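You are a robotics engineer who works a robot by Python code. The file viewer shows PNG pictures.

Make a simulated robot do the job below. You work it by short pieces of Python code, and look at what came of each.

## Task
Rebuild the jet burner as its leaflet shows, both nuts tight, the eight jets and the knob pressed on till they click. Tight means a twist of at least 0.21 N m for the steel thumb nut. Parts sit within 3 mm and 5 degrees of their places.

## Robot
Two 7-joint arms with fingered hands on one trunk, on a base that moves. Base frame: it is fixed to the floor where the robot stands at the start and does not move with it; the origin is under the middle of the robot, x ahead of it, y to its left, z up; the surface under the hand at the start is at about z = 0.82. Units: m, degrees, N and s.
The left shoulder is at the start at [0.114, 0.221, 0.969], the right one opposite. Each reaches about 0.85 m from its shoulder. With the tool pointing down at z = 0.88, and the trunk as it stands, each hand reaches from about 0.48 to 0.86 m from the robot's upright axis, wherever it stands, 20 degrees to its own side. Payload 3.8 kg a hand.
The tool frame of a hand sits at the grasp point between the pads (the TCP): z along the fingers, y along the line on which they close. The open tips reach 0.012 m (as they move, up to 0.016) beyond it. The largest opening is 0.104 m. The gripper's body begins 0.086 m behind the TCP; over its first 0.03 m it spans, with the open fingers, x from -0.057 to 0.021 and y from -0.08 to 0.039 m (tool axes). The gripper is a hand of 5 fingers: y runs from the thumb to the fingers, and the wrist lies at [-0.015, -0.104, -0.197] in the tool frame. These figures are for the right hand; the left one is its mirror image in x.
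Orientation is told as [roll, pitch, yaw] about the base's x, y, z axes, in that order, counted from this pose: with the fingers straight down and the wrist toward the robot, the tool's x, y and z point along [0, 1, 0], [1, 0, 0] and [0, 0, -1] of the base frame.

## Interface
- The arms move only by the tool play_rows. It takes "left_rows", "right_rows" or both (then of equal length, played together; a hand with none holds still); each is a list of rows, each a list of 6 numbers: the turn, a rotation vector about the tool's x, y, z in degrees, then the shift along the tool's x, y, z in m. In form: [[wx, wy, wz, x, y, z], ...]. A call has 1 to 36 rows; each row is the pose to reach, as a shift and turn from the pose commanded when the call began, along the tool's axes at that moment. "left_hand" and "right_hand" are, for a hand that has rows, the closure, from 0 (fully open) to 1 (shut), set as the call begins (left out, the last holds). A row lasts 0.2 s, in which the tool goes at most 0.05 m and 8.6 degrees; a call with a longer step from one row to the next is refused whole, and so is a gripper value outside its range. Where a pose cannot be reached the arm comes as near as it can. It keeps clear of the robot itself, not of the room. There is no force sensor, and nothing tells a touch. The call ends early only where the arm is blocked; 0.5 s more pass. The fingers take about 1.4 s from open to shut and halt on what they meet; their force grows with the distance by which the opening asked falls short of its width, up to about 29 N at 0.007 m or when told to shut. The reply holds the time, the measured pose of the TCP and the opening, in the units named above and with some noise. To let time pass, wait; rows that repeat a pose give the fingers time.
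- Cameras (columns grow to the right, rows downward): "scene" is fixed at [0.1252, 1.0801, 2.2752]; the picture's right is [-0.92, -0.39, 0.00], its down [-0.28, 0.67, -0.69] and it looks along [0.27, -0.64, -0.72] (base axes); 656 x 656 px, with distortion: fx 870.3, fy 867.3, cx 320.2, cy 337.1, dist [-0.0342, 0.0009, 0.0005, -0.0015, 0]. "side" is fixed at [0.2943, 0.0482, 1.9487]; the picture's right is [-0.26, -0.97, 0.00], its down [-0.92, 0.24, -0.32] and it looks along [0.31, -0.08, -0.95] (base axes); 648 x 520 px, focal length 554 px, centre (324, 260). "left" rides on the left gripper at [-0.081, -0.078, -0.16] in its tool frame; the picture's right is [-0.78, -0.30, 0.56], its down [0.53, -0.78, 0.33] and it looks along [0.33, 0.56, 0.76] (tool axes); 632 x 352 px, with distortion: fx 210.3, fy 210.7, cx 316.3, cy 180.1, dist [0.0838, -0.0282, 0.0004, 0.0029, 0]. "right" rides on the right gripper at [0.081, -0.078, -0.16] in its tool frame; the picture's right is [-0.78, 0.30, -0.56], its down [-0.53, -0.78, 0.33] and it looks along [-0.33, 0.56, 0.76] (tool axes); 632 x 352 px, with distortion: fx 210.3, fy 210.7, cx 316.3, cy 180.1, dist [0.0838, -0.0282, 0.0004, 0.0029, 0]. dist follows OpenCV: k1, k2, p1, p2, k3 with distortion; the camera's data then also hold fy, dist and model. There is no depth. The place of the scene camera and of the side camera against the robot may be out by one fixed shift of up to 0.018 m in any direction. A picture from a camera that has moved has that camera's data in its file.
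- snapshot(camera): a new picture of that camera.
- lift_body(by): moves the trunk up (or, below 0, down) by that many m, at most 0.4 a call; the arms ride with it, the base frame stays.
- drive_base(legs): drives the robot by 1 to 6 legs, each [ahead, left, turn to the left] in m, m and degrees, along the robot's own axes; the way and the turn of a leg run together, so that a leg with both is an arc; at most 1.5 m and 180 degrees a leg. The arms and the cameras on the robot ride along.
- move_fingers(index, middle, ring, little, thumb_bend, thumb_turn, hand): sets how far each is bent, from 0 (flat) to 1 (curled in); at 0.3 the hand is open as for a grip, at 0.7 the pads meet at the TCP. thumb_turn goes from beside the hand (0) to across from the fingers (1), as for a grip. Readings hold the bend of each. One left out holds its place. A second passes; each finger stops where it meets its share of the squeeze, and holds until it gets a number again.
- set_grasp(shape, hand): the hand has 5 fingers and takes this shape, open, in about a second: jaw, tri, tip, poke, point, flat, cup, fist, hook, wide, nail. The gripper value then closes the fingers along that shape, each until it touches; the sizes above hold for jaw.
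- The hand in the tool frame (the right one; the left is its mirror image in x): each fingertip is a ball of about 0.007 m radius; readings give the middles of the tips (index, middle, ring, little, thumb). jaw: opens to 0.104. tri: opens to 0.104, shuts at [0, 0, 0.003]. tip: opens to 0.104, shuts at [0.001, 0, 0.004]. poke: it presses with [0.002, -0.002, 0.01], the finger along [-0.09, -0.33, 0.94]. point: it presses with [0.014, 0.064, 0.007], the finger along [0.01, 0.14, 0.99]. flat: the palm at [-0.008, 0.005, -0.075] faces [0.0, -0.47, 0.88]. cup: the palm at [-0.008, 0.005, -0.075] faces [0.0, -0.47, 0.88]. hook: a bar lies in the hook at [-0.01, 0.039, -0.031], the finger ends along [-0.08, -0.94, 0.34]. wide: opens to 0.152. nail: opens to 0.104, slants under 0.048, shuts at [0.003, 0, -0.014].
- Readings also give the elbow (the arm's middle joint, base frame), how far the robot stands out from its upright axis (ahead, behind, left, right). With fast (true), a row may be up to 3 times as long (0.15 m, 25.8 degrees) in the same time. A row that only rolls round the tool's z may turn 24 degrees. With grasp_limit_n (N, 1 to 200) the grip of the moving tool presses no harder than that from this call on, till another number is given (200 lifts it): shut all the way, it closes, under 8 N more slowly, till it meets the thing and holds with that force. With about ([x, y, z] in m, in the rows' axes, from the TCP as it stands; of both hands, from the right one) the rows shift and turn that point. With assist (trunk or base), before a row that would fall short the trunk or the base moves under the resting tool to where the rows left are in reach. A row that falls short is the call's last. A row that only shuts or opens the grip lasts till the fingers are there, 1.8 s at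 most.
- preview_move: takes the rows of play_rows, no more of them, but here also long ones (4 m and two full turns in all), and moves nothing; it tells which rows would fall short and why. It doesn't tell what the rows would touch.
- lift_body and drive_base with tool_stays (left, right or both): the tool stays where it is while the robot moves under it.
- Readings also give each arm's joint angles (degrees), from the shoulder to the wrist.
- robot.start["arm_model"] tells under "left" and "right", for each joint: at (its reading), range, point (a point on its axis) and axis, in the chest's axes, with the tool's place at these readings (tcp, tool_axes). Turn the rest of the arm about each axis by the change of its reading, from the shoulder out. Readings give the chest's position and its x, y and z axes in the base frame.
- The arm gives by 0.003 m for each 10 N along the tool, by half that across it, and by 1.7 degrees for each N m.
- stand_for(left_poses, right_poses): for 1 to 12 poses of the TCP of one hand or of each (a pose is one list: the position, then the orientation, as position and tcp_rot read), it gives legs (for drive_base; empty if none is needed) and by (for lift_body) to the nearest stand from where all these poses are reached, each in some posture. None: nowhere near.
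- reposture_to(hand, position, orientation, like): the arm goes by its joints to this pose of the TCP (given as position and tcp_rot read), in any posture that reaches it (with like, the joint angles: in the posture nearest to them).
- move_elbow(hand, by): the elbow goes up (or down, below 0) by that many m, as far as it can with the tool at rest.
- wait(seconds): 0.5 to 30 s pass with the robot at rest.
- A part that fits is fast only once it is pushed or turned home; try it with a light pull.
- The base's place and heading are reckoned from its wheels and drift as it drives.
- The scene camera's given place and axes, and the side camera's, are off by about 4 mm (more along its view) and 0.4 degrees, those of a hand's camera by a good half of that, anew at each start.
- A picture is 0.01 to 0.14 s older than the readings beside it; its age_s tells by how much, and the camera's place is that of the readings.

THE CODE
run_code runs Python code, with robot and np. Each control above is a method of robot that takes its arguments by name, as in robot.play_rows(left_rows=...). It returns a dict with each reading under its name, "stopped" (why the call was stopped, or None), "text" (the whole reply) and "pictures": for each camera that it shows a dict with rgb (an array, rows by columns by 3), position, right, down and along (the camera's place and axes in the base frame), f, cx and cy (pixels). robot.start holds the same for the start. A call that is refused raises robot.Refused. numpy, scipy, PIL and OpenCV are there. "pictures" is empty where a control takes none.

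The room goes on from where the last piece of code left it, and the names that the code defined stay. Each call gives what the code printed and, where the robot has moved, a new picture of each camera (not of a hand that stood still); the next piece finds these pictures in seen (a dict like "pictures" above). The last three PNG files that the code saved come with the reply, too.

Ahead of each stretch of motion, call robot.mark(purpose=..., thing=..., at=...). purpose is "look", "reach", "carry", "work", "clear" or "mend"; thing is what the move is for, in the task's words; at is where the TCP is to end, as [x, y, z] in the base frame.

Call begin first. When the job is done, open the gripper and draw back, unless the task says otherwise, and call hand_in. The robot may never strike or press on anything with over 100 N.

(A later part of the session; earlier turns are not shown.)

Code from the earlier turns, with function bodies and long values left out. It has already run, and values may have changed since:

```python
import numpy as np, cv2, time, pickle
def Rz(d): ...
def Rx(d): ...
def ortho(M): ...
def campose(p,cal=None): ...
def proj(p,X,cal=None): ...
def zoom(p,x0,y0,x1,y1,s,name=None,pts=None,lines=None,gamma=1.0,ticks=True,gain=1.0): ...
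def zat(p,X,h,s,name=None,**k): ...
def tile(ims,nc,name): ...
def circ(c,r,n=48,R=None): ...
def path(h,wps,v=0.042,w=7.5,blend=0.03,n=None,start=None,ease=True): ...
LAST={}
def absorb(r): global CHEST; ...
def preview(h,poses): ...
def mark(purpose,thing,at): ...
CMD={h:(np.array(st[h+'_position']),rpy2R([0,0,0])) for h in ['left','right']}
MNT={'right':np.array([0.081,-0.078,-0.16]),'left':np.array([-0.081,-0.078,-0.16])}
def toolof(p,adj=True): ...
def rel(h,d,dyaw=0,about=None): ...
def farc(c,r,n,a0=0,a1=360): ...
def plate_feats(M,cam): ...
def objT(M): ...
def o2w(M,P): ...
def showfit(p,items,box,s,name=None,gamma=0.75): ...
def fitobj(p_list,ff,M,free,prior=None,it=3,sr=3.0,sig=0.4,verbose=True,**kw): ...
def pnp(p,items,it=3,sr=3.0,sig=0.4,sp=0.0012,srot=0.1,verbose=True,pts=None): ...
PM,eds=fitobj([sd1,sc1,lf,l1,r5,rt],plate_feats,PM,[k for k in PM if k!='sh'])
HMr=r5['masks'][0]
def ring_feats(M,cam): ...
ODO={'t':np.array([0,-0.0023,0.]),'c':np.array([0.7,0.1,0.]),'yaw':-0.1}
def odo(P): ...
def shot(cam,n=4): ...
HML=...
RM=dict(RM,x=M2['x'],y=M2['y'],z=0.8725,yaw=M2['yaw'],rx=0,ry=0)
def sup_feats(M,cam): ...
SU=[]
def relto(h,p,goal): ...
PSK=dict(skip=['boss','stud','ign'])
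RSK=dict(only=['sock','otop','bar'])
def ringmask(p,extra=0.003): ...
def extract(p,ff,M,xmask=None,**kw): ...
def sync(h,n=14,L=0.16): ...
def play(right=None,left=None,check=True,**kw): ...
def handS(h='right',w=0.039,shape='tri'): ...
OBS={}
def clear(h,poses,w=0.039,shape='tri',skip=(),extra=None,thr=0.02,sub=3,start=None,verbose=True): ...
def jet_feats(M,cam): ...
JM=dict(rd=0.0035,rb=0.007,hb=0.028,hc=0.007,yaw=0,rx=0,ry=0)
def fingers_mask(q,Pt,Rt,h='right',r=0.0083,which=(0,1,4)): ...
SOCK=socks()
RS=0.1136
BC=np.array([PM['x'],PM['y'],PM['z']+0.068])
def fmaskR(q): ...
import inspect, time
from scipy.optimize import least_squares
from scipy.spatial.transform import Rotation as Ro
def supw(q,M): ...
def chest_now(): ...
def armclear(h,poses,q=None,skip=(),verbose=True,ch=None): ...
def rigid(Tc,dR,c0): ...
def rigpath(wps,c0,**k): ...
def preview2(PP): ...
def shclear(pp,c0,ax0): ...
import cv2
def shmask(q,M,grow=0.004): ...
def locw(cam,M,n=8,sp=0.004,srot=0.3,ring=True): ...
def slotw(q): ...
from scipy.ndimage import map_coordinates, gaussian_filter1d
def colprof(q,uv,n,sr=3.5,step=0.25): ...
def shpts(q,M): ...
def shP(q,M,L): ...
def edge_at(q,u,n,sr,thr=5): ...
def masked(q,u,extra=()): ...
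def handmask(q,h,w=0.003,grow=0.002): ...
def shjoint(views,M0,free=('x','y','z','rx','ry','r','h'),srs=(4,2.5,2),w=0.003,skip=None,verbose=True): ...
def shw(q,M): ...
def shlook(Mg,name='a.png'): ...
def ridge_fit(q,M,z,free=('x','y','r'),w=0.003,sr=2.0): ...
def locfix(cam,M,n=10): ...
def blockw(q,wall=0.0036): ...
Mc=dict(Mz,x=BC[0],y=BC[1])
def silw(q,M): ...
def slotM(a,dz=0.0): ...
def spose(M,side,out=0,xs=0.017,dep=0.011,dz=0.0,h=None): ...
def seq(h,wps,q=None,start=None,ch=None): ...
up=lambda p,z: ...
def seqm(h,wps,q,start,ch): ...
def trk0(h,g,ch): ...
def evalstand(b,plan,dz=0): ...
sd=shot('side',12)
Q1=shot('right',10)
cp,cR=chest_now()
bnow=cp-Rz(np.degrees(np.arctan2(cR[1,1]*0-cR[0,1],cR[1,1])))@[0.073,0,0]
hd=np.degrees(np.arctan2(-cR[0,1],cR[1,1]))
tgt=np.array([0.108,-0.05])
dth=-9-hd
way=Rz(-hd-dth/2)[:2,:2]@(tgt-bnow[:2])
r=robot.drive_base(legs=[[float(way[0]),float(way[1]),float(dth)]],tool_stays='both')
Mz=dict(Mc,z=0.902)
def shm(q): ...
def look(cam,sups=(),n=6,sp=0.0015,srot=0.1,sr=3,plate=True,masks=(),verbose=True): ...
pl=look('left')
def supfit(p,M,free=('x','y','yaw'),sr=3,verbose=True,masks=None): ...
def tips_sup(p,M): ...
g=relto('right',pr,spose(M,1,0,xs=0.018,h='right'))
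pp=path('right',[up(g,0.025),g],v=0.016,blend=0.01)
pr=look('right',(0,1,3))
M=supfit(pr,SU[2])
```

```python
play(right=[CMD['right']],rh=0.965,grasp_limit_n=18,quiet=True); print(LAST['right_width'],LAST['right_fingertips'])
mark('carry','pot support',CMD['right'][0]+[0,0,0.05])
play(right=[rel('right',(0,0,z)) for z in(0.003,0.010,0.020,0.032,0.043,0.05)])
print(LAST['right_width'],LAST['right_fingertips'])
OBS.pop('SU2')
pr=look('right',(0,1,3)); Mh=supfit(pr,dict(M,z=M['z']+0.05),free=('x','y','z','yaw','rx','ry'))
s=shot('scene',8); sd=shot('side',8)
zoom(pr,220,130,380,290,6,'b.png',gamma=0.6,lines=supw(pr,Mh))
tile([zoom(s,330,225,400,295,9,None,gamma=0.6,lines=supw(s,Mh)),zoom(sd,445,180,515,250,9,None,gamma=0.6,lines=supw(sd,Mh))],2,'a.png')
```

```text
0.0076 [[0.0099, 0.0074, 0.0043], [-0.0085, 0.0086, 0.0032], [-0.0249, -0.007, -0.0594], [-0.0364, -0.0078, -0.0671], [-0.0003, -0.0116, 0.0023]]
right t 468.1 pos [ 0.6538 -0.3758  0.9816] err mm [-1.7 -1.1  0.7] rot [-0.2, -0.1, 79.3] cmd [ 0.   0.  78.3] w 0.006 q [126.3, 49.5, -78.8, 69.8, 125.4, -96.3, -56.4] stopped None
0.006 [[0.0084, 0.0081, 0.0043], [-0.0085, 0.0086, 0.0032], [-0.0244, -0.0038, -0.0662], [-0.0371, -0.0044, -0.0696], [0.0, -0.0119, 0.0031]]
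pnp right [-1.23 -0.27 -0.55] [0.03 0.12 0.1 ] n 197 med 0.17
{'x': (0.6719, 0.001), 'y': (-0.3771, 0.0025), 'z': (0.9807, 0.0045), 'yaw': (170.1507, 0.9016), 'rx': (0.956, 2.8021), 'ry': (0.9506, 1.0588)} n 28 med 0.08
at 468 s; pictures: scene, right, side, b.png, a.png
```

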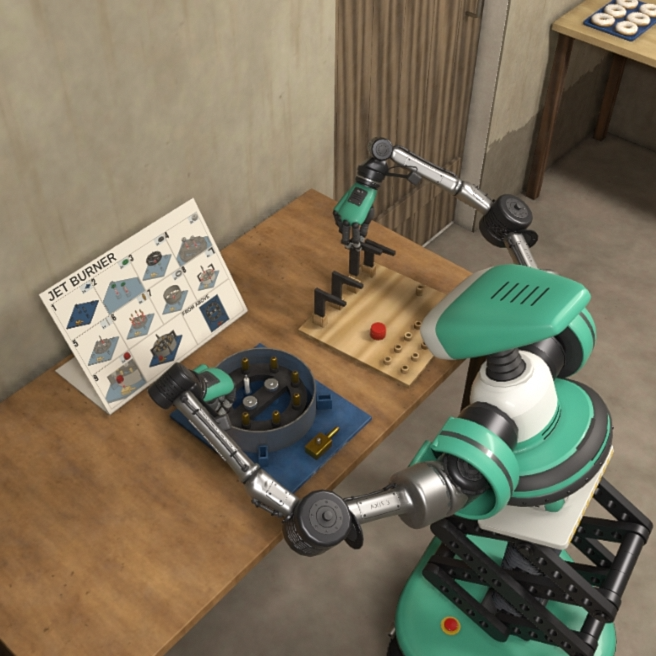

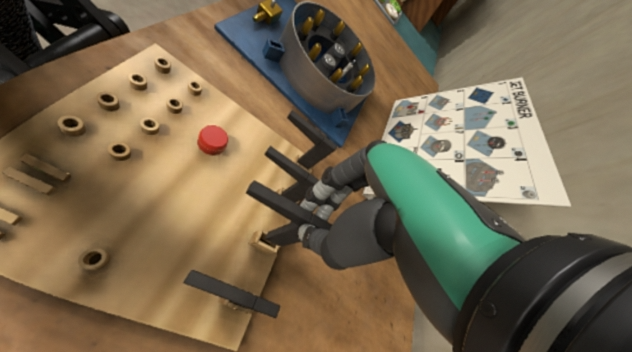

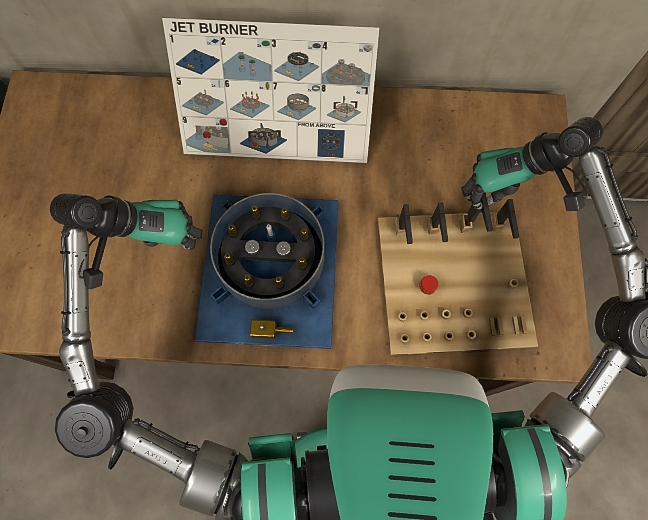

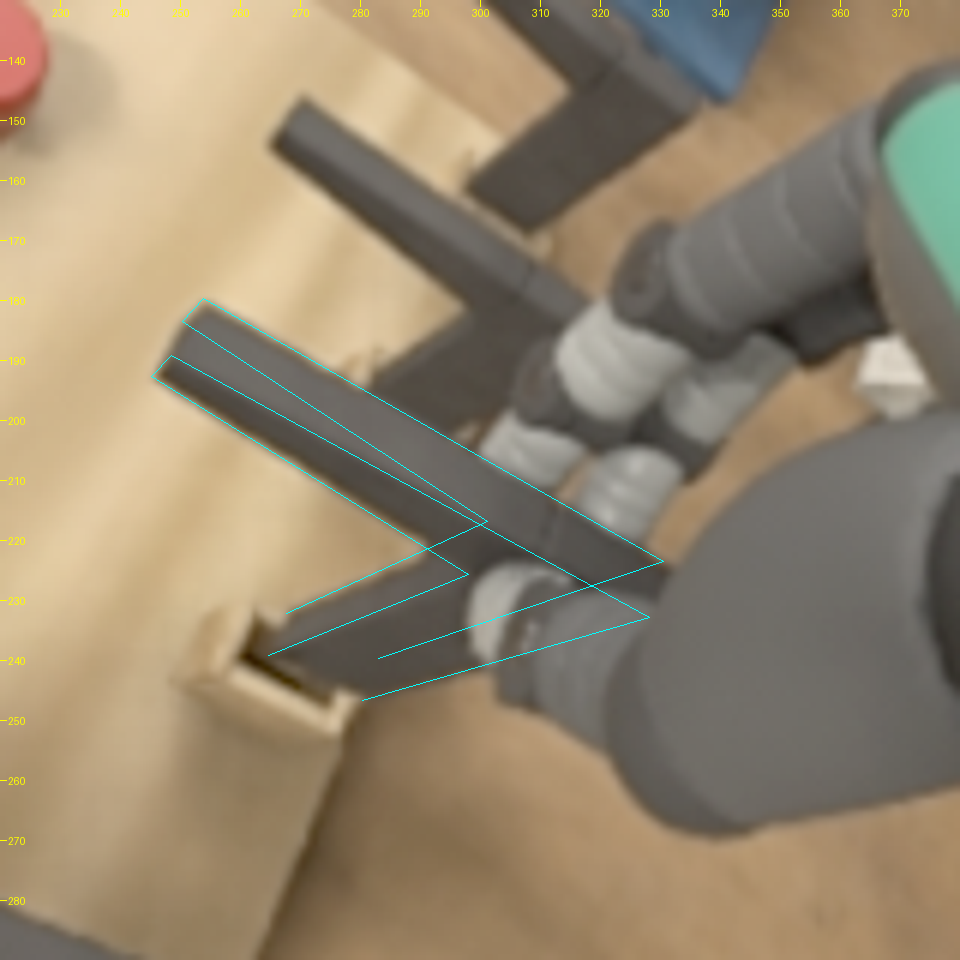

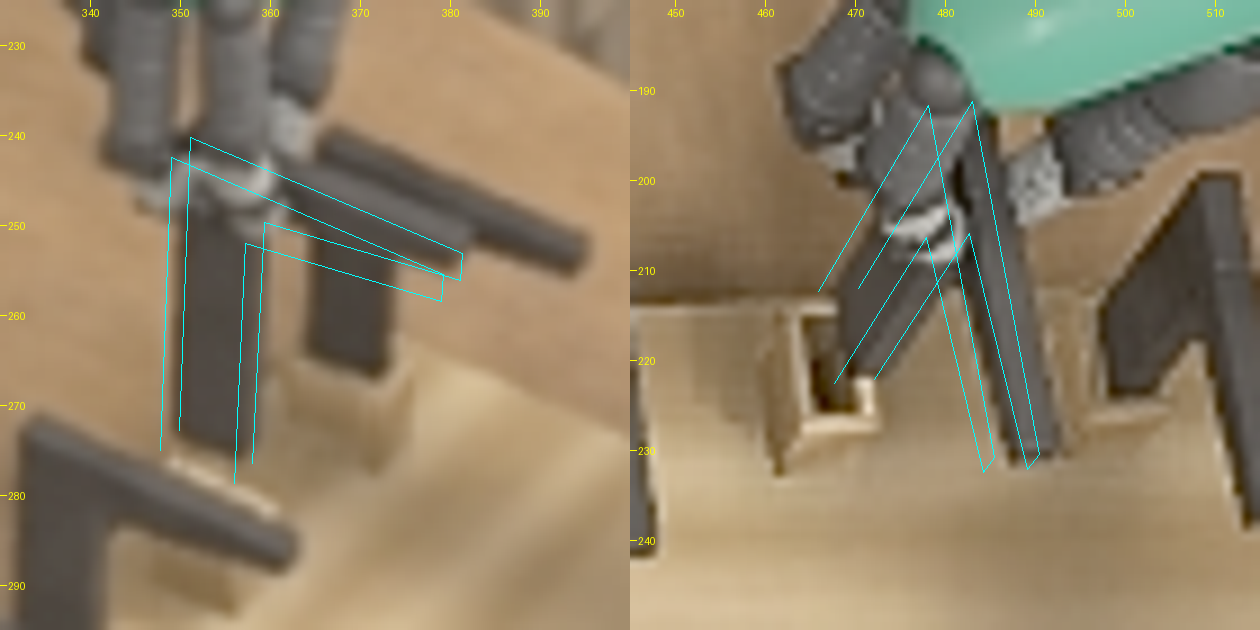

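```python
def Lverts(M):
    P_=np.array([(0,0),(M['La'],0),(M['La'],-M['ht']),(M['Lw'],-M['hr']),(M['Lw'],-M['L']),(0,-M['L'])])
    return np.array([[[x,s*M['T']/2,z] for x,z in P_] for s in(-1,1)]),P_
def Ledges(q,M,step=0.004,zmin=None):
    t,R=objT(M); cam=R.T@(campose(q)[0]-t); V,P_=Lverts(M); ff=[]
    for i in range(6):
        d=P_[(i+1)%6]-P_[i]; n=np.array([-d[1],0,d[0]]); ff.append(n@(cam-V[0,i])>0)
    fs=[cam[1]<-M['T']/2,cam[1]>M['T']/2]; L=[]
    def add(a,b):
        l=np.linalg.norm(V[a]-V[b]); n=max(2,int(l/step)); m=min(0.3,0.002/l)
        for s in np.linspace(m,1-m,n): L.append((a,b,s))
    for i in range(6):
        for k in(0,1):
            if ff[i]!=fs[k]: add((k,i),(k,(i+1)%6))
        if ff[i]!=ff[i-1] and i!=3: add((0,i),(1,i))
    u,n,W=LP(q,M,L); U=np.array(proj(q,V.reshape(-1,3)@R.T+t)).reshape(2,6,2); top=np.array(proj(q,np.array([[M['Lw'],s*M['T']/2,0] for s in(-1,1)])@R.T+t))
    H=[cv2.convexHull(np.vstack([U[:,[0,4,5]].reshape(-1,2),top]).astype('float32')),cv2.convexHull(np.vstack([U[:,[1,2,3]].reshape(-1,2),top]).astype('float32'))]
    return [l for l,p,w in zip(L,u,W) if all(cv2.pointPolygonTest(h_,(float(p[0]),float(p[1])),True)<0.5 for h_ in H) and (zmin is None or w[2]>zmin)]
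def LP(q,M,L):
    t,R=objT(M); V,_=Lverts(M); A=np.array([V[l[0]] for l in L]); B=np.array([V[l[1]] for l in L]); s=np.array([l[2] for l in L])[:,None]
    W=(A+(B-A)*s)@R.T+t; u=np.array(proj(q,W)); d=np.array(proj(q,W+1e-3*(B-A)@R.T))-u; d/=np.linalg.norm(d,axis=1)[:,None]
    return u,np.c_[-d[:,1],d[:,0]],W
def supw(q,M):
    M=dict({'L':0.104},**M); t,R=objT(M); V,_=Lverts(M); U=np.array(proj(q,V.reshape(-1,3)@R.T+t)).reshape(2,6,2)
    return [U[k,[0,1,2,3,4,5,0]] for k in(0,1)]+[U[:,i] for i in range(6)]
def hidden(q,W,spheres):
    c=campose(q)[0]; d=W-c; l=np.linalg.norm(d,axis=1); d=d/l[:,None]; S=spheres[:,:3]-c; a=d@S.T; pr2=(S**2).sum(1)[None]-a**2
    return ((pr2<(spheres[:,3]+0.0025)[None]**2)&(a>0.03)&(a<l[:,None]+0.03)).any(1)
def byshield(q,W):
    c=campose(q)[0]; out=np.zeros(len(W),bool)
    for s in np.linspace(0.0,0.5,120):
        P_=W+(c-W)*s*min(1,0.4/np.linalg.norm(c-W.mean(0))); out|=(np.abs(np.hypot(P_[:,0]-BC[0],P_[:,1]-BC[1])-0.113)<0.0035)&(P_[:,2]<0.905)
    return out
def Lfit(views,M0,h,tool,free=('x','y','z','yaw','rx','ry'),prior=None,srs=(3,2,1.5),zmin=None,w=0.007,verbose=True):
    M=dict(M0); S=handS(h,w,'tri')[0][:-1].copy(); S[:,:3]=S[:,:3]@tool[1].T+tool[0]
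    sg={'x':.003,'y':.003,'z':.002,'yaw':3,'rx':3,'ry':3,'L':0.004,'T':0.001,'Lw':0.001,'La':0.002,'ht':0.002,'hr':0.002}; sg.update(prior or {})
    for sr in srs:
        D=[]
        for q in views:
            L=Ledges(q,M,0.003 if q['cam'] in MNT else 0.004,zmin); u,n,W=LP(q,M,L); bad=hidden(q,W,S)|byshield(q,W); K=[];E=[]
            for i,l in enumerate(L):
                if bad[i] or masked(q,u[i],[HMr] if q['cam']=='right' else [HML] if q['cam']=='left' else []): continue
                e=edge_at(q,u[i],n[i],sr if q['cam'] in MNT else min(sr,2),thr=4)
                if e is not None: K.append(l); E.append(e)
            D.append((q,K,np.array(E)))
        def res(v):
            m=dict(M); m.update(zip(free,v)); o=[]
            for q,K,E in D:
                if len(K): u,n,_=LP(q,m,K); o.append(((E-u)*n).sum(1))
            return np.r_[np.concatenate(o),[0.3*(m[k]-M0[k])/sg[k] for k in free]]
        s=least_squares(res,[M[k] for k in free],x_scale=[sg[k] for k in free],loss='cauchy',f_scale=0.35); M.update(zip(free,s.x))
    if verbose: print({k:round(float(M[k]),4) for k in free},[len(d[1]) for d in D],'med %.2f'%np.median(np.abs(s.fun)))
    return M,D
def foot(M): t,R=objT(M); return t+R@[M['Lw']/2,0,-M['L']]
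def fixcam(cam,sups=(),n=10):
    q=shot(cam,n); q['masks']=[shm(q)]
    q['eds']=pnp(q,[(plate_feats,PM,dict(PSK,xmask=[ringmask]))] if not sups else [(sup_feats,SU[i],{}) for i in sups],sr=2,sp=0.002,srot=0.01); return q
s=fixcam('scene',(0,1,3)); sd=fixcam('side',(0,1,3))
M0=dict(M,x=M['x']-0.0015,y=M['y']-0.001,z=M['z']+0.0488,L=0.104)
Mh,D=Lfit([pr,s,sd],M0,'right',toolof(pr),free=('x','y','z','yaw','rx','ry','L')); print(tips_sup(pr,Mh),foot(Mh))
tile([zoom(pr,235,170,335,270,6,None,gamma=0.6,lines=supw(pr,Mh),pts=D[0][2]),zoom(s,335,230,395,290,10,None,gamma=0.6,lines=supw(s,Mh),pts=D[1][2]),zoom(sd,450,180,510,240,10,None,gamma=0.6,lines=supw(sd,Mh),pts=D[2][2])],3,'a.png')
```

```text
pnp scene [-0.33  0.58  0.51] [-0.  0. -0.] n 130 med 0.1
pnp side [0.1  0.06 0.26] [-0.  0.  0.] n 141 med 0.1
{'x': 0.6705, 'y': -0.3791, 'z': 0.9864, 'yaw': 170.6336, 'rx': -0.4979, 'ry': 0.4508, 'L': 0.1049} [74, 64, 53] med 0.23
index [ 25.7  -8.9 -11.3] | middle [  8.8  -8.9 -10.3] | thumb [ 18.   11.3 -10.1] [ 0.6607 -0.3766  0.8814]
at 468 s; pictures: a.png
```

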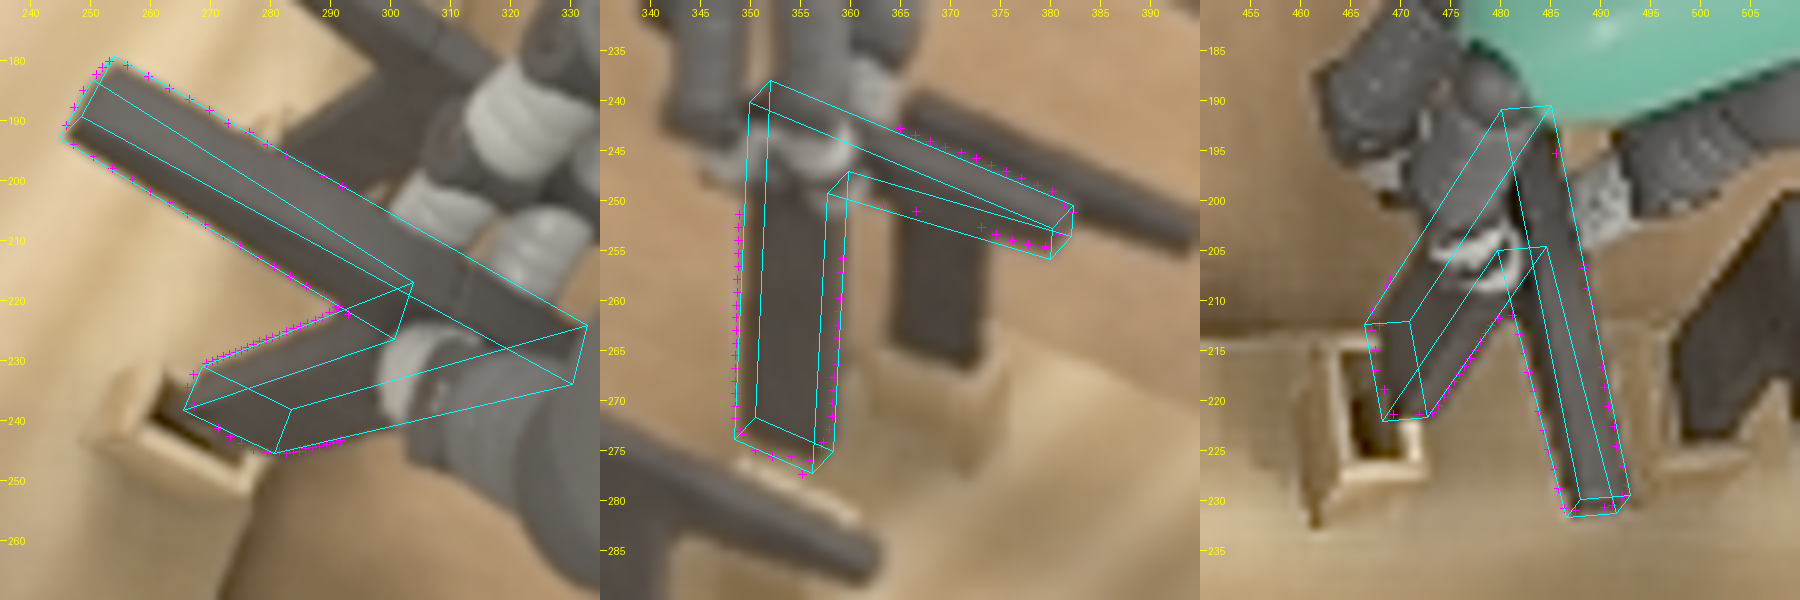

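```python
SL=dict(SU[0],L=0.105,rx=0,ry=0)
def slotM(a,dz=0.0,dr=0.0):
    w=a+PM['yaw']; c=np.array([PM['x'],PM['y'],0])+Rz(w)@[PM['qr']+SL['Lw']/2+dr,0,0]; return dict(SL,x=c[0],y=c[1],z=PM['z']+SL['L']+dz,yaw=w+180)
def holdrel(p,M):
    Pt,Rt=toolof(p); t,R=objT(M); return (Rt.T@(t-Pt),Rt.T@R)
def toolfor(M,hr):
    t,R=objT(M); Rt=R@hr[1].T; return (t-Rt@hr[0],Rt)
def Mfrom(tool,hr,M0):
    t=tool[0]+tool[1]@hr[0]; R=tool[1]@hr[1]; M=dict(M0,x=t[0],y=t[1],z=t[2])
    def res(v): return Ro.from_matrix(objT(dict(M,yaw=v[0],rx=v[1],ry=v[2]))[1].T@R).as_rotvec()
    v=least_squares(res,[np.degrees(np.arctan2(R[1,0],R[0,0])),0,0]).x; M.update(yaw=v[0],rx=v[1],ry=v[2]); return M
def cmdfor(p,goal):
    """command that takes the tool from where picture p shows it to goal"""
    h=p['cam']; Pt,Rt=toolof(p); P,R=CMD[h]; return (goal[0]+(P-Pt),ortho(goal[1]@Rt.T@R))
def loadS(hr):
    P_=[(x,0,z) for x in(0.0045,0.0115,0.0185) for z in np.arange(-0.1005,0,0.005)]+[(x,0,-0.005) for x in np.arange(0.02,0.078,0.005)]+[(x,0,-0.012) for x in np.arange(0.025,0.045,0.005)]
    return np.c_[np.array(P_)@hr[1].T+hr[0],np.full(len(P_),0.005)]
HR=holdrel(pr,Mh); a=-45
g=toolfor(slotM(a,0.040,0.002),HR); g=(g[0]+[0.001,0.0007,0],g[1]); g2=toolfor(slotM(a,0.052,0.03),HR)
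P,R=CMD['right']
wps=[(P+[0.07,0.005,0.004],Rz(-4)@R),(np.array([0.765,-0.26,0.985]),Rz(-22)@R),g2,g]
pp=path('right',wps,v=0.04,blend=0.04); print(len(pp),preview('right',pp)[:50]); b=clear('right',pp,w=0.007,extra=loadS(HR),thr=0.03); b2,_=armclear('right',pp)
assert min(v[0] for k,v in b.items() if k not in('slots','shield'))>0.012 and min(v[0] for v in b.values())>0.004
mark('carry','pot support',toolfor(slotM(a),HR)[0]); play(right=pp)
def slotlook(h,a,hr,zmin=None,free=('x','y','z','yaw','rx','ry'),name='a.png',w=0.007,other=True):
    S=slotM(a); M0=Mfrom(CMD[h],hr,SL)
    def msk(q):
        t,R=objT(M0); V,_=Lverts(M0); U=np.array(proj(q,V.reshape(-1,3)@R.T+t)).reshape(2,6,2); o=[]
        for idx in([0,3,4,5],[0,1,2,3]):
            c=U[:,idx].reshape(-1,2); c=np.vstack([c+d for d in((2,2),(2,-2),(-2,2),(-2,-2))]); o.append(cv2.convexHull(c.astype('float32'))[:,0,:])
        return o
    V=[]
    for cam in(h,'scene','side'):
        q=shot(cam,8); q['masks']=[shm(q)]+msk(q)+[m for Mp in PLACED.values() for m in Lmask(q,Mp)]
        if cam==h: Pt,Rt=toolof(q); q['masks']+=[HMr if h=='right' else HML]+fingers_mask(q,Pt,Rt,h=h,r=0.010)
        items=[(plate_feats,PM,dict(PSK,xmask=[ringmask]))]
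        q['eds']=pnp(q,items,sr=3 if cam==h else 2,sp=0.0015 if cam==h else 0.002,srot=0.1 if cam==h else 0.01,verbose=cam==h); V.append(q)
    p=V[0]; M0=Mfrom(toolof(p),hr,SL); M,D=Lfit(V,M0,h,toolof(p),free=free,zmin=zmin,w=w,prior={'x':.0015,'y':.0015,'z':.001,'yaw':2,'rx':2,'ry':2})
    Rs=objT(S)[1]; e=Rs.T@(foot(M)-foot(S)); tl=Rs.T@objT(M)[1][:,2]
    print('foot in/side/up mm',(e*1e3).round(1),'tilt',np.degrees(tl[:2]).round(1),'dyaw %.1f'%((M['yaw']-S['yaw']+180)%360-180),'tool-cmd',((toolof(p)[0]-CMD[h][0])*1e3).round(1),'w',LAST[h+'_width'])
    if name:
        c=foot(S)+[0,0,0.036]; ims=[]
        for ln in(0,1):
            for q,d in zip(V,D): ims.append(zat(q,c,24 if q['cam']==h else 16,10 if q['cam']==h else 15,None,gamma=0.55,lines=(supw(q,M)+slotw1(q,a)) if ln else None))
        tile(ims,3,name)
    return V,M
def Lmask(q,M):
    t,R=objT(M); V,_=Lverts(M); U=np.array(proj(q,V.reshape(-1,3)@R.T+t)).reshape(2,6,2); o=[]
    for idx in([0,3,4,5],[0,1,2,3]):
        c=U[:,idx].reshape(-1,2); c=np.vstack([c+d for d in((2,2),(2,-2),(-2,2),(-2,-2))]); o.append(cv2.convexHull(c.astype('float32'))[:,0,:])
    return o
def slotw1(q,a):
    return [np.array(proj(q,np.array([o2w(PM,Rz(a)@[PM['qr']+sx*PM['ql']/2,sy*PM['qw']/2,PM['qh']]) for sx,sy in((1,1),(1,-1),(-1,-1),(-1,1),(1,1))])))]
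PLACED={}
V,Mh=slotlook('right',a,HR)
```

```text
12 every row is in reach
right fingertips at the last
clear: slots 9mm row12 load, shield 9mm row12 load, ring 27mm row12 load
right arm: table 113mm r1 | end q [138.  10. -97.  67. 100. -65.  26.] elbow [ 0.44  -0.35   1.107] maxerr 0.1
right t 470.9 pos [ 0.7599 -0.0686  0.9698] err mm [-0.9 -1.6  1.2] rot [0.4, 0.5, 26.0] cmd [ 0.5  0.3 25.2] w 0.006 q [136.6, 10.4, -95.7, 67.2, 99.2, -65.4, 25.5] stopped None
pnp right [-1.6   2.64 -0.05] [-0.03  0.09  0.01] n 45 med 0.15
{'x': 0.766, 'y': -0.0842, 'z': 0.9757, 'yaw': 117.682, 'rx': 1.2925, 'ry': -0.7275} [56, 35, 44] med 0.19
foot in/side/up mm [-0.6  3.8 40.3] tilt [-0.7 -1.3] dyaw 0.5 tool-cmd [-2.4 -0.7  0.3] w 0.006
at 471 s; pictures: scene, right, side, a.png
```

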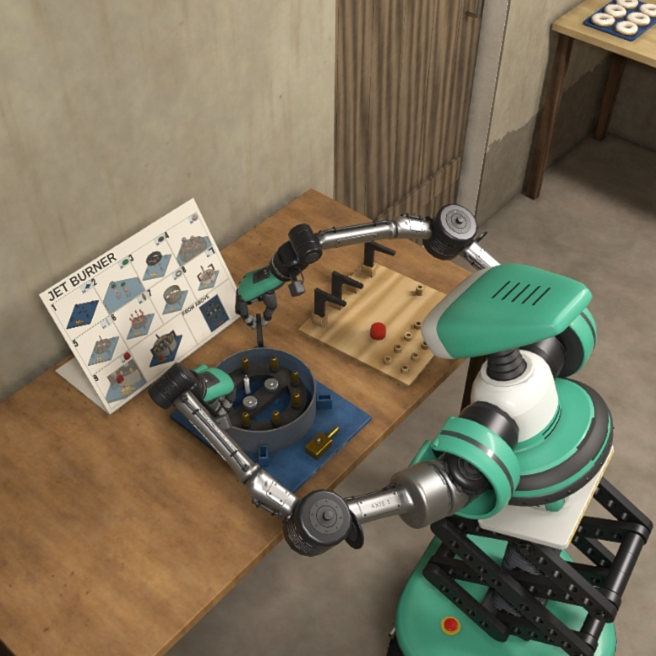

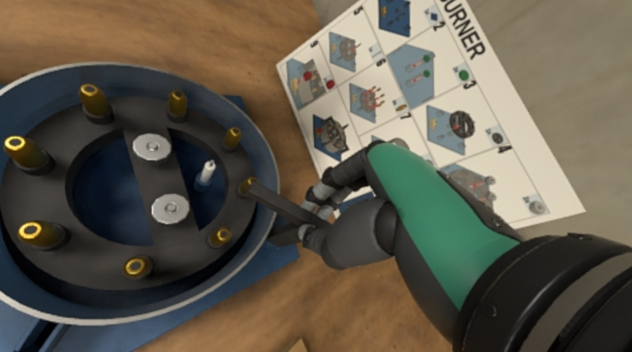

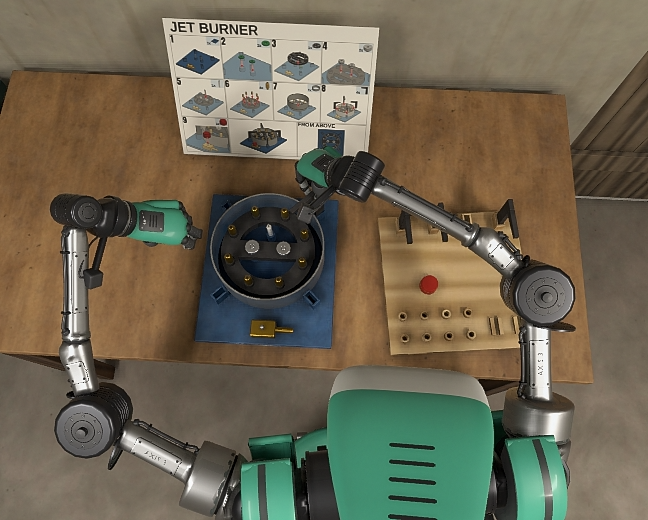

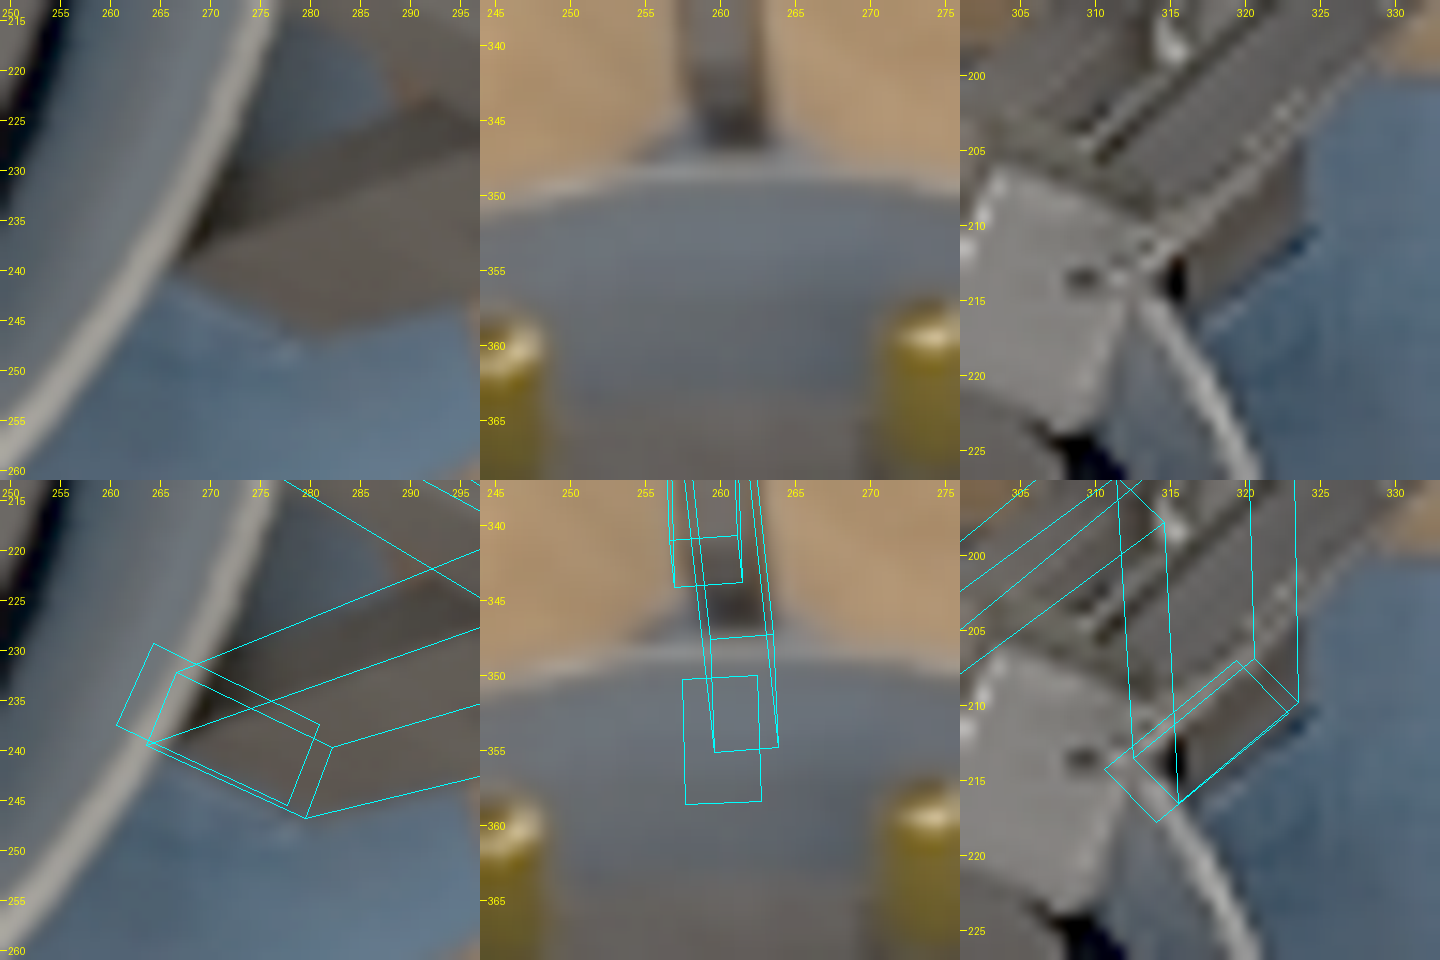

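```python
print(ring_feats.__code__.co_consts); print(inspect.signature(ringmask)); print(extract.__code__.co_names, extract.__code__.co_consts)
def wallmask(q):
    """picture area covered by the near wall of the shield, as polygons"""
    c=campose(q)[0]; o=[]
    for a0 in range(0,360,15):
        A=np.radians([a0,a0+7.5,a0+15]); d=np.c_[np.cos(A),np.sin(A),0*A]
        near=(c[:2]-BC[:2])@d[1,:2]>RS-0.03
        P_=np.vstack([np.array([BC[0],BC[1],z])+r*d for z in((0.8306,0.904) if near else (0.899,0.904)) for r in(0.110,0.117)]); u=np.array(proj(q,P_))
        if np.isfinite(u).all() and np.abs(u).max()<2000: o.append(cv2.convexHull(u.astype('float32'))[:,0,:])
    return o
def regview(cam,M0=None,n=8,verbose=True):
    q=shot(cam,n); q['masks']=(Lmask(q,M0) if M0 else [])+[m for Mp in PLACED.values() for m in Lmask(q,Mp)]+wallmask(q); hand=cam in MNT
    if hand: Pt,Rt=toolof(q); q['masks']+=[HMr if cam=='right' else HML]+fingers_mask(q,Pt,Rt,h=cam,r=0.010)
    items=[(plate_feats,PM,dict(PSK,xmask=[shm]))]+([(ring_feats,RM,RSK)] if hand else [])
    q['eds']=pnp(q,items,sr=3 if hand else 2,sp=0.0015 if hand else 0.002,srot=0.1 if hand else 0.01,verbose=verbose); return q
M0=Mfrom(CMD['right'],HR,SL); q=regview('right',M0); print((toolof(q)[0]-CMD['right'][0])*1e3)
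def jetl(q): return [np.array(proj(q,circ(np.array([S_[0],S_[1],0.9134]),0.0035,24))) for S_ in SOCK]
try:
    showfit(q,[(plate_feats,PM,dict(PSK,xmask=[shm])),(ring_feats,RM,RSK)],(0,50,340,350),4,'b.png')
except Exception as e: print(e)
zoom(q,0,50,340,350,4,'a.png',gamma=0.6,lines=jetl(q)+shw(q,Mz)[:1]+sum([slotw1(q,a_) for a_ in(45,135,-45,-135)],[]))
```

```text
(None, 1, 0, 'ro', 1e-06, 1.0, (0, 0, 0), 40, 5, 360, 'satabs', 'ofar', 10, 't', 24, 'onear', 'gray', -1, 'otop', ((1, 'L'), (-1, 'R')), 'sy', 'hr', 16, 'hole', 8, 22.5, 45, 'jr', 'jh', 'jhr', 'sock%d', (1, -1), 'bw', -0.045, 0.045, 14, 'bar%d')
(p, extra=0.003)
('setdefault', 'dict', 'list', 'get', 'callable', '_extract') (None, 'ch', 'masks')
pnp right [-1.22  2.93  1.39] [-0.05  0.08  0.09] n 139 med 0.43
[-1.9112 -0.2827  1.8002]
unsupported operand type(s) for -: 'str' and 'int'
at 471 s; pictures: a.png
```

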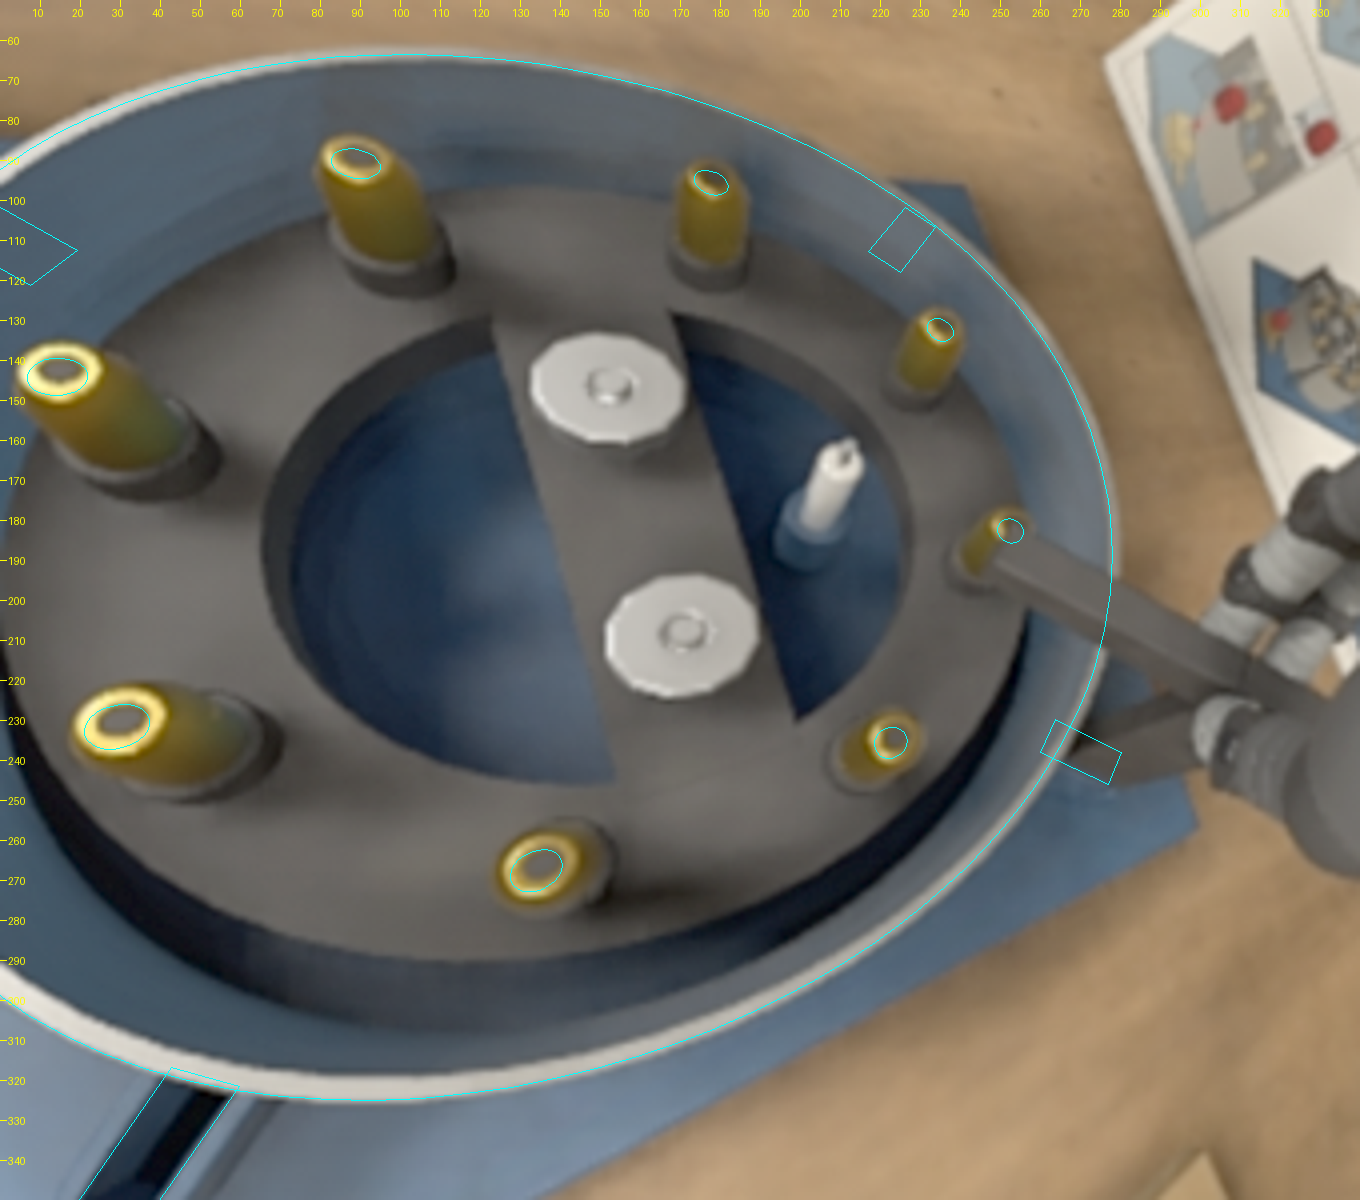

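```python
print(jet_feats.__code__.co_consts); print(JM)
def hole_feats(M,cam): return {'hole':(*farc([0,0,0],0.0024,10),'sat',1)}
RSK2={'only':['otop','bar']}
def regview(cam,M0=None,n=8,verbose=True,holes=True):
    q=shot(cam,n); q['masks']=(Lmask(q,M0) if M0 else [])+[m for Mp in PLACED.values() for m in Lmask(q,Mp)]+wallmask(q); hand=cam in MNT
    if hand: Pt,Rt=toolof(q); q['masks']+=[HMr if cam=='right' else HML]+fingers_mask(q,Pt,Rt,h=cam,r=0.010)
    items=[(plate_feats,PM,dict(PSK,xmask=[shm]))]+([(ring_feats,RM,dict(RSK2,xmask=[jetmask_(q)] if False else []))] if hand else [])
    q['eds']=pnp(q,items,sr=3 if hand else 2,sp=0.0015 if hand else 0.002,srot=0.1 if hand else 0.01,verbose=verbose); return q
def holeres(q):
    out=[]
    for k,S_ in enumerate(SOCK):
        c=np.array([S_[0],S_[1],0.9134]); A=np.radians(np.arange(0,360,30.)); d=np.c_[np.cos(A),np.sin(A),0*A]; u=np.array(proj(q,c+0.0024*d)); u0=np.array(proj(q,c[None]))[0]
        if masked(q,u0,q['masks'][:2]+q['masks'][-4:]): continue
        n=u-u0; n/=np.linalg.norm(n,axis=1)[:,None]; E=[edge_at(q,a_,b_,1.6) for a_,b_ in zip(u,n)]; ok=[i for i,e in enumerate(E) if e is not None]
        if len(ok)<9: continue
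        r_=np.array([(E[i]-u[i])@n[i] for i in ok]); x=np.linalg.lstsq(np.c_[n[ok],np.ones(len(ok))],r_,rcond=None)[0]; out.append((k,x[:2].round(2)))
    return out
q=regview('right',M0); print((toolof(q)[0]-CMD['right'][0])*1e3); print(holeres(q))
print(holeres(V[0]))
zoom(q,0,50,340,350,4,'a.png',gamma=0.6,lines=jetl(q)+shw(q,Mz)[:1]+sum([slotw1(q,a_) for a_ in(45,135,-45,-135)],[]))
```

```text
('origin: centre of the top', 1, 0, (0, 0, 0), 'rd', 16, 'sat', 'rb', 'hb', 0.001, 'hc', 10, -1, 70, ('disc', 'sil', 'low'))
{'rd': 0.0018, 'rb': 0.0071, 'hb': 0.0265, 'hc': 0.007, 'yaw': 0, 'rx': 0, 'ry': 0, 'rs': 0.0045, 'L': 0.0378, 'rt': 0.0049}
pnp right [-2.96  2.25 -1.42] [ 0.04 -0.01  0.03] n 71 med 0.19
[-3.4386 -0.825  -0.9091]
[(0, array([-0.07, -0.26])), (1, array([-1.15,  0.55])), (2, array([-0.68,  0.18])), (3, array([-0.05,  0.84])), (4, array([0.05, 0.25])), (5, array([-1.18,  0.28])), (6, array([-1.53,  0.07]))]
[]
at 471 s; pictures: a.png
```

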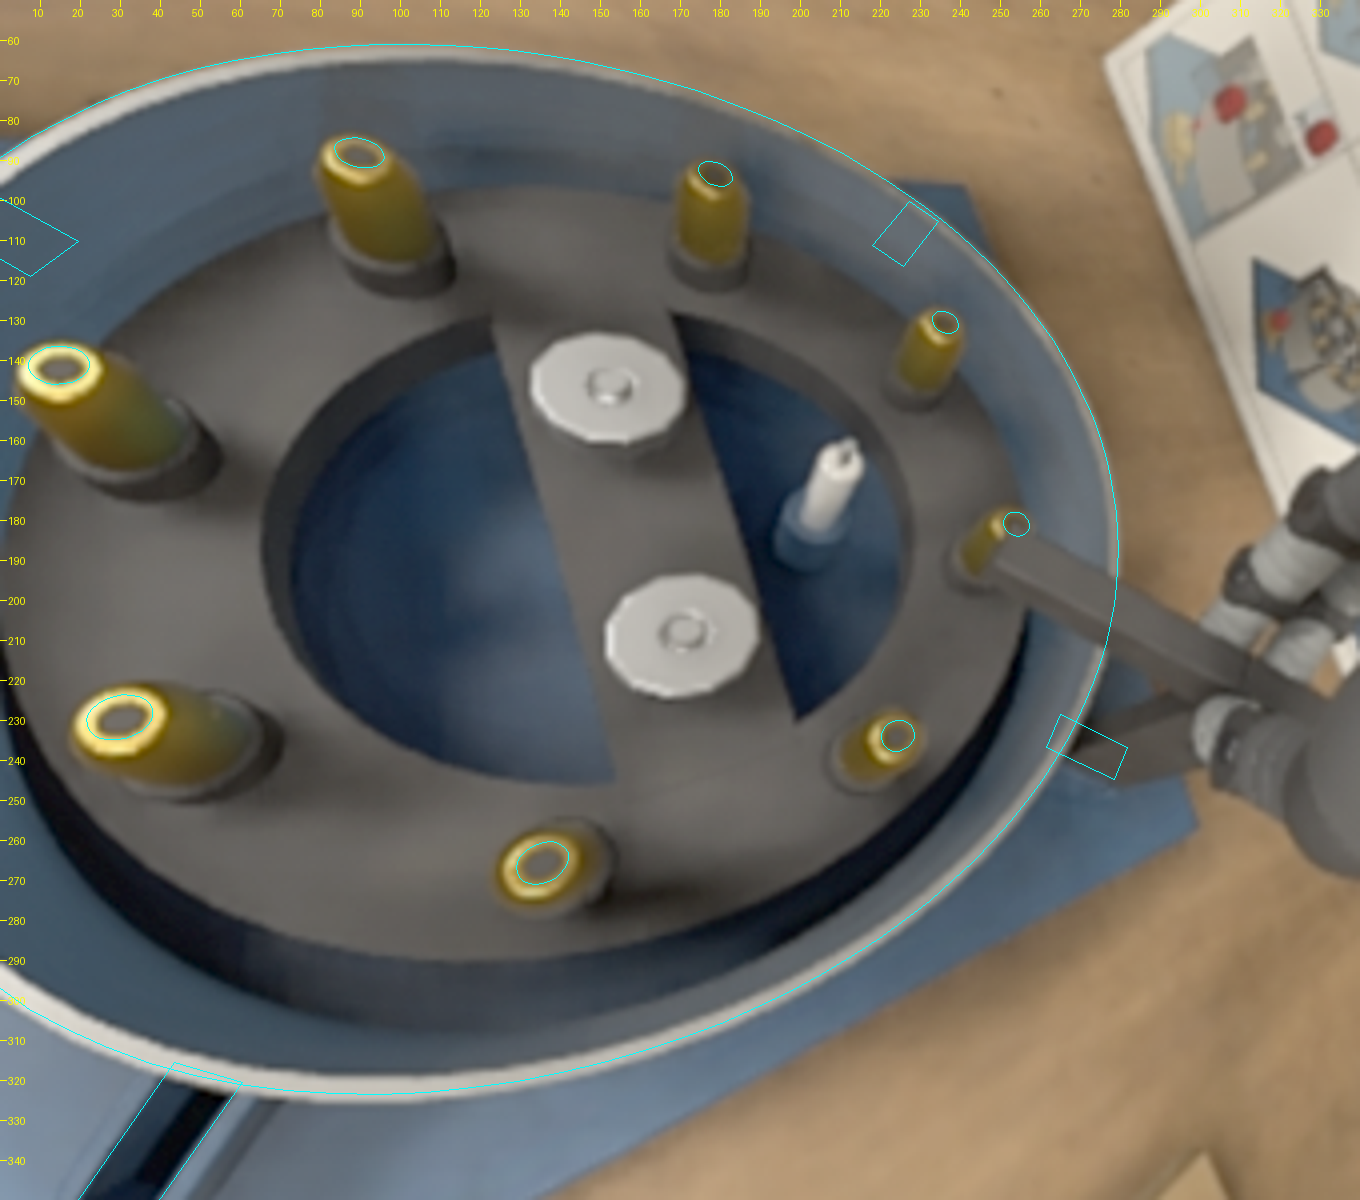

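```python
import dis
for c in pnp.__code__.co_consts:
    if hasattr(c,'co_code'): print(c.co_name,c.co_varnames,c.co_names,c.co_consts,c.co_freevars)
def holes(q,masks,sr=2.2):
    out=[]
    for k,S_ in enumerate(SOCK):
        c=np.array([S_[0],S_[1],0.9134]); A=np.radians(np.arange(0,360,22.5)); d=np.c_[np.cos(A),np.sin(A),0*A]; u=np.array(proj(q,c+0.0024*d)); u0=np.array(proj(q,c[None]))[0]
        if masked(q,u0,masks) or any(masked(q,v,masks) for v in u[::4]): continue
        # dark, unsaturated disc inside a yellow rim: best shift of the template
        im=np.asarray(q['f32'],float); Y=im[:,:,0]+im[:,:,1]-1.3*im[:,:,2]; best=[]
        g=np.arange(-sr,sr+.01,0.1); DX,DY=np.meshgrid(g,g); sc=0
        for rr,wt in((0.0008,-0.4),(0.0017,-0.6),(0.0034,1.0)):
            uu=np.array(proj(q,c+rr*d)); val=np.array([map_coordinates(Y,[p_[1]+DY,p_[0]+DX],order=1,mode='nearest') for p_ in uu]); sc=sc+wt*np.log(np.maximum(val,0)+30).mean(0)
        i=np.unravel_index(np.argmax(sc),sc.shape)
        if 0<i[0]<len(g)-1 and 0<i[1]<len(g)-1 and sc[i]>0.08: out.append((c,u0+[DX[i],DY[i]],k,np.array([DX[i],DY[i]]).round(1),round(sc[i],2)))
    return out
q0=V[0]; hm=[HMr]+Lmask(q0,M0)
for o_ in holes(q0,hm): print(o_[2:])
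```

```text
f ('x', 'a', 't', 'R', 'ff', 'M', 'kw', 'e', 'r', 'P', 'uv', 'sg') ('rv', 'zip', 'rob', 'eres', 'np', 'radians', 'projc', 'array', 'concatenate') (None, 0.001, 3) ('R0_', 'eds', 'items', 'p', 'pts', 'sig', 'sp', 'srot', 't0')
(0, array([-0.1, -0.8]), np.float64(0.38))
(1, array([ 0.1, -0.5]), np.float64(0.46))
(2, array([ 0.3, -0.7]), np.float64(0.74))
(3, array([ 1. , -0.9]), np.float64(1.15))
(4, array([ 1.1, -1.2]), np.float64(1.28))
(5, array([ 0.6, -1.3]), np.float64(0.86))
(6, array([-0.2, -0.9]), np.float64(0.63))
at 471 s; pictures: none, as the robot has not moved
```

```python
def regview(cam,M0=None,n=8,verbose=True):
    q=shot(cam,n); hand=cam in MNT; base=(Lmask(q,M0) if M0 else [])+[m for Mp in PLACED.values() for m in Lmask(q,Mp)]
    if hand: Pt,Rt=toolof(q); base+=[HMr if cam=='right' else HML]+fingers_mask(q,Pt,Rt,h=cam,r=0.010)
    q['masks']=base; items=[(plate_feats,PM,dict(PSK,xmask=[shm]))]
    if hand:
        pnp(q,items,sr=3,sp=0.0015,srot=0.1,verbose=False); H=holes(q,base,sr=2.6)
        q['eds']=pnp(q,items,sr=2,sp=0.002,srot=0.15,verbose=False,pts=[(h_[0],h_[1],0.25) for h_ in H])
        if verbose: print(cam,'adj',(q['adj'][:3]*1e3).round(1),np.degrees(q['adj'][3:]).round(2),'holes',[(h_[2],tuple(float(v) for v in (h_[1]-np.array(proj(q,h_[0][None]))[0]).round(1))) for h_ in H])
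    else: q['eds']=pnp(q,items,sr=2,sp=0.002,srot=0.01,verbose=False)
    return q
def slotlook(h,a,hr,zmin=None,free=('x','y','z','yaw','rx','ry'),name='a.png',w=0.007,cams=None):
    S=slotM(a); M0=Mfrom(CMD[h],hr,SL); V=[regview(c,M0) for c in (cams or (h,'scene','side'))]
    p=V[0]; M0=Mfrom(toolof(p),hr,SL); M,D=Lfit(V,M0,h,toolof(p),free=free,zmin=zmin,w=w,prior={'x':.0015,'y':.0015,'z':.001,'yaw':2,'rx':2,'ry':2})
    Rs=objT(S)[1]; e=Rs.T@(foot(M)-foot(S)); tl=Rs.T@objT(M)[1][:,2]
    print('foot in/side/up mm',(e*1e3).round(1),'(as held',(Rs.T@(foot(M0)-foot(S))*1e3).round(1),') tilt',np.degrees(tl[:2]).round(1),'dyaw %.1f'%((M['yaw']-S['yaw']+180)%360-180),'tool-cmd',((toolof(p)[0]-CMD[h][0])*1e3).round(1),'w',LAST[h+'_width'])
    if name:
        c=foot(S)+[0,0,0.036]; ims=[]
        for ln in(0,1):
            for q,d in zip(V,D): ims.append(zat(q,c,24 if q['cam'] in MNT else 16,10 if q['cam'] in MNT else 15,None,gamma=0.55,lines=(supw(q,M)+slotw1(q,a)) if ln else None))
        tile(ims,len(V),name)
    return V,M
V,Mh=slotlook('right',a,HR)
```

```text
right adj [-2.3  1.4 -0.7] [ 0.19  0.06 -0.02] holes [(0, (-0.3, -0.2)), (1, (-0.2, 0.0)), (2, (-0.2, -0.0)), (3, (0.2, -0.0)), (4, (0.5, -0.1)), (5, (0.0, -0.2)), (6, (-0.7, 0.0))]
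{'x': 0.7668, 'y': -0.0854, 'z': 0.9727, 'yaw': 117.7683, 'rx': 1.3865, 'ry': -1.1895} [56, 35, 40] med 0.20
foot in/side/up mm [-1.2  3.9 37.3] (as held [-1.3  2.2 39.5] ) tilt [-1.2 -1.4] dyaw 0.6 tool-cmd [-3.  -1.3 -0.4] w 0.006
at 471 s; pictures: a.png
```

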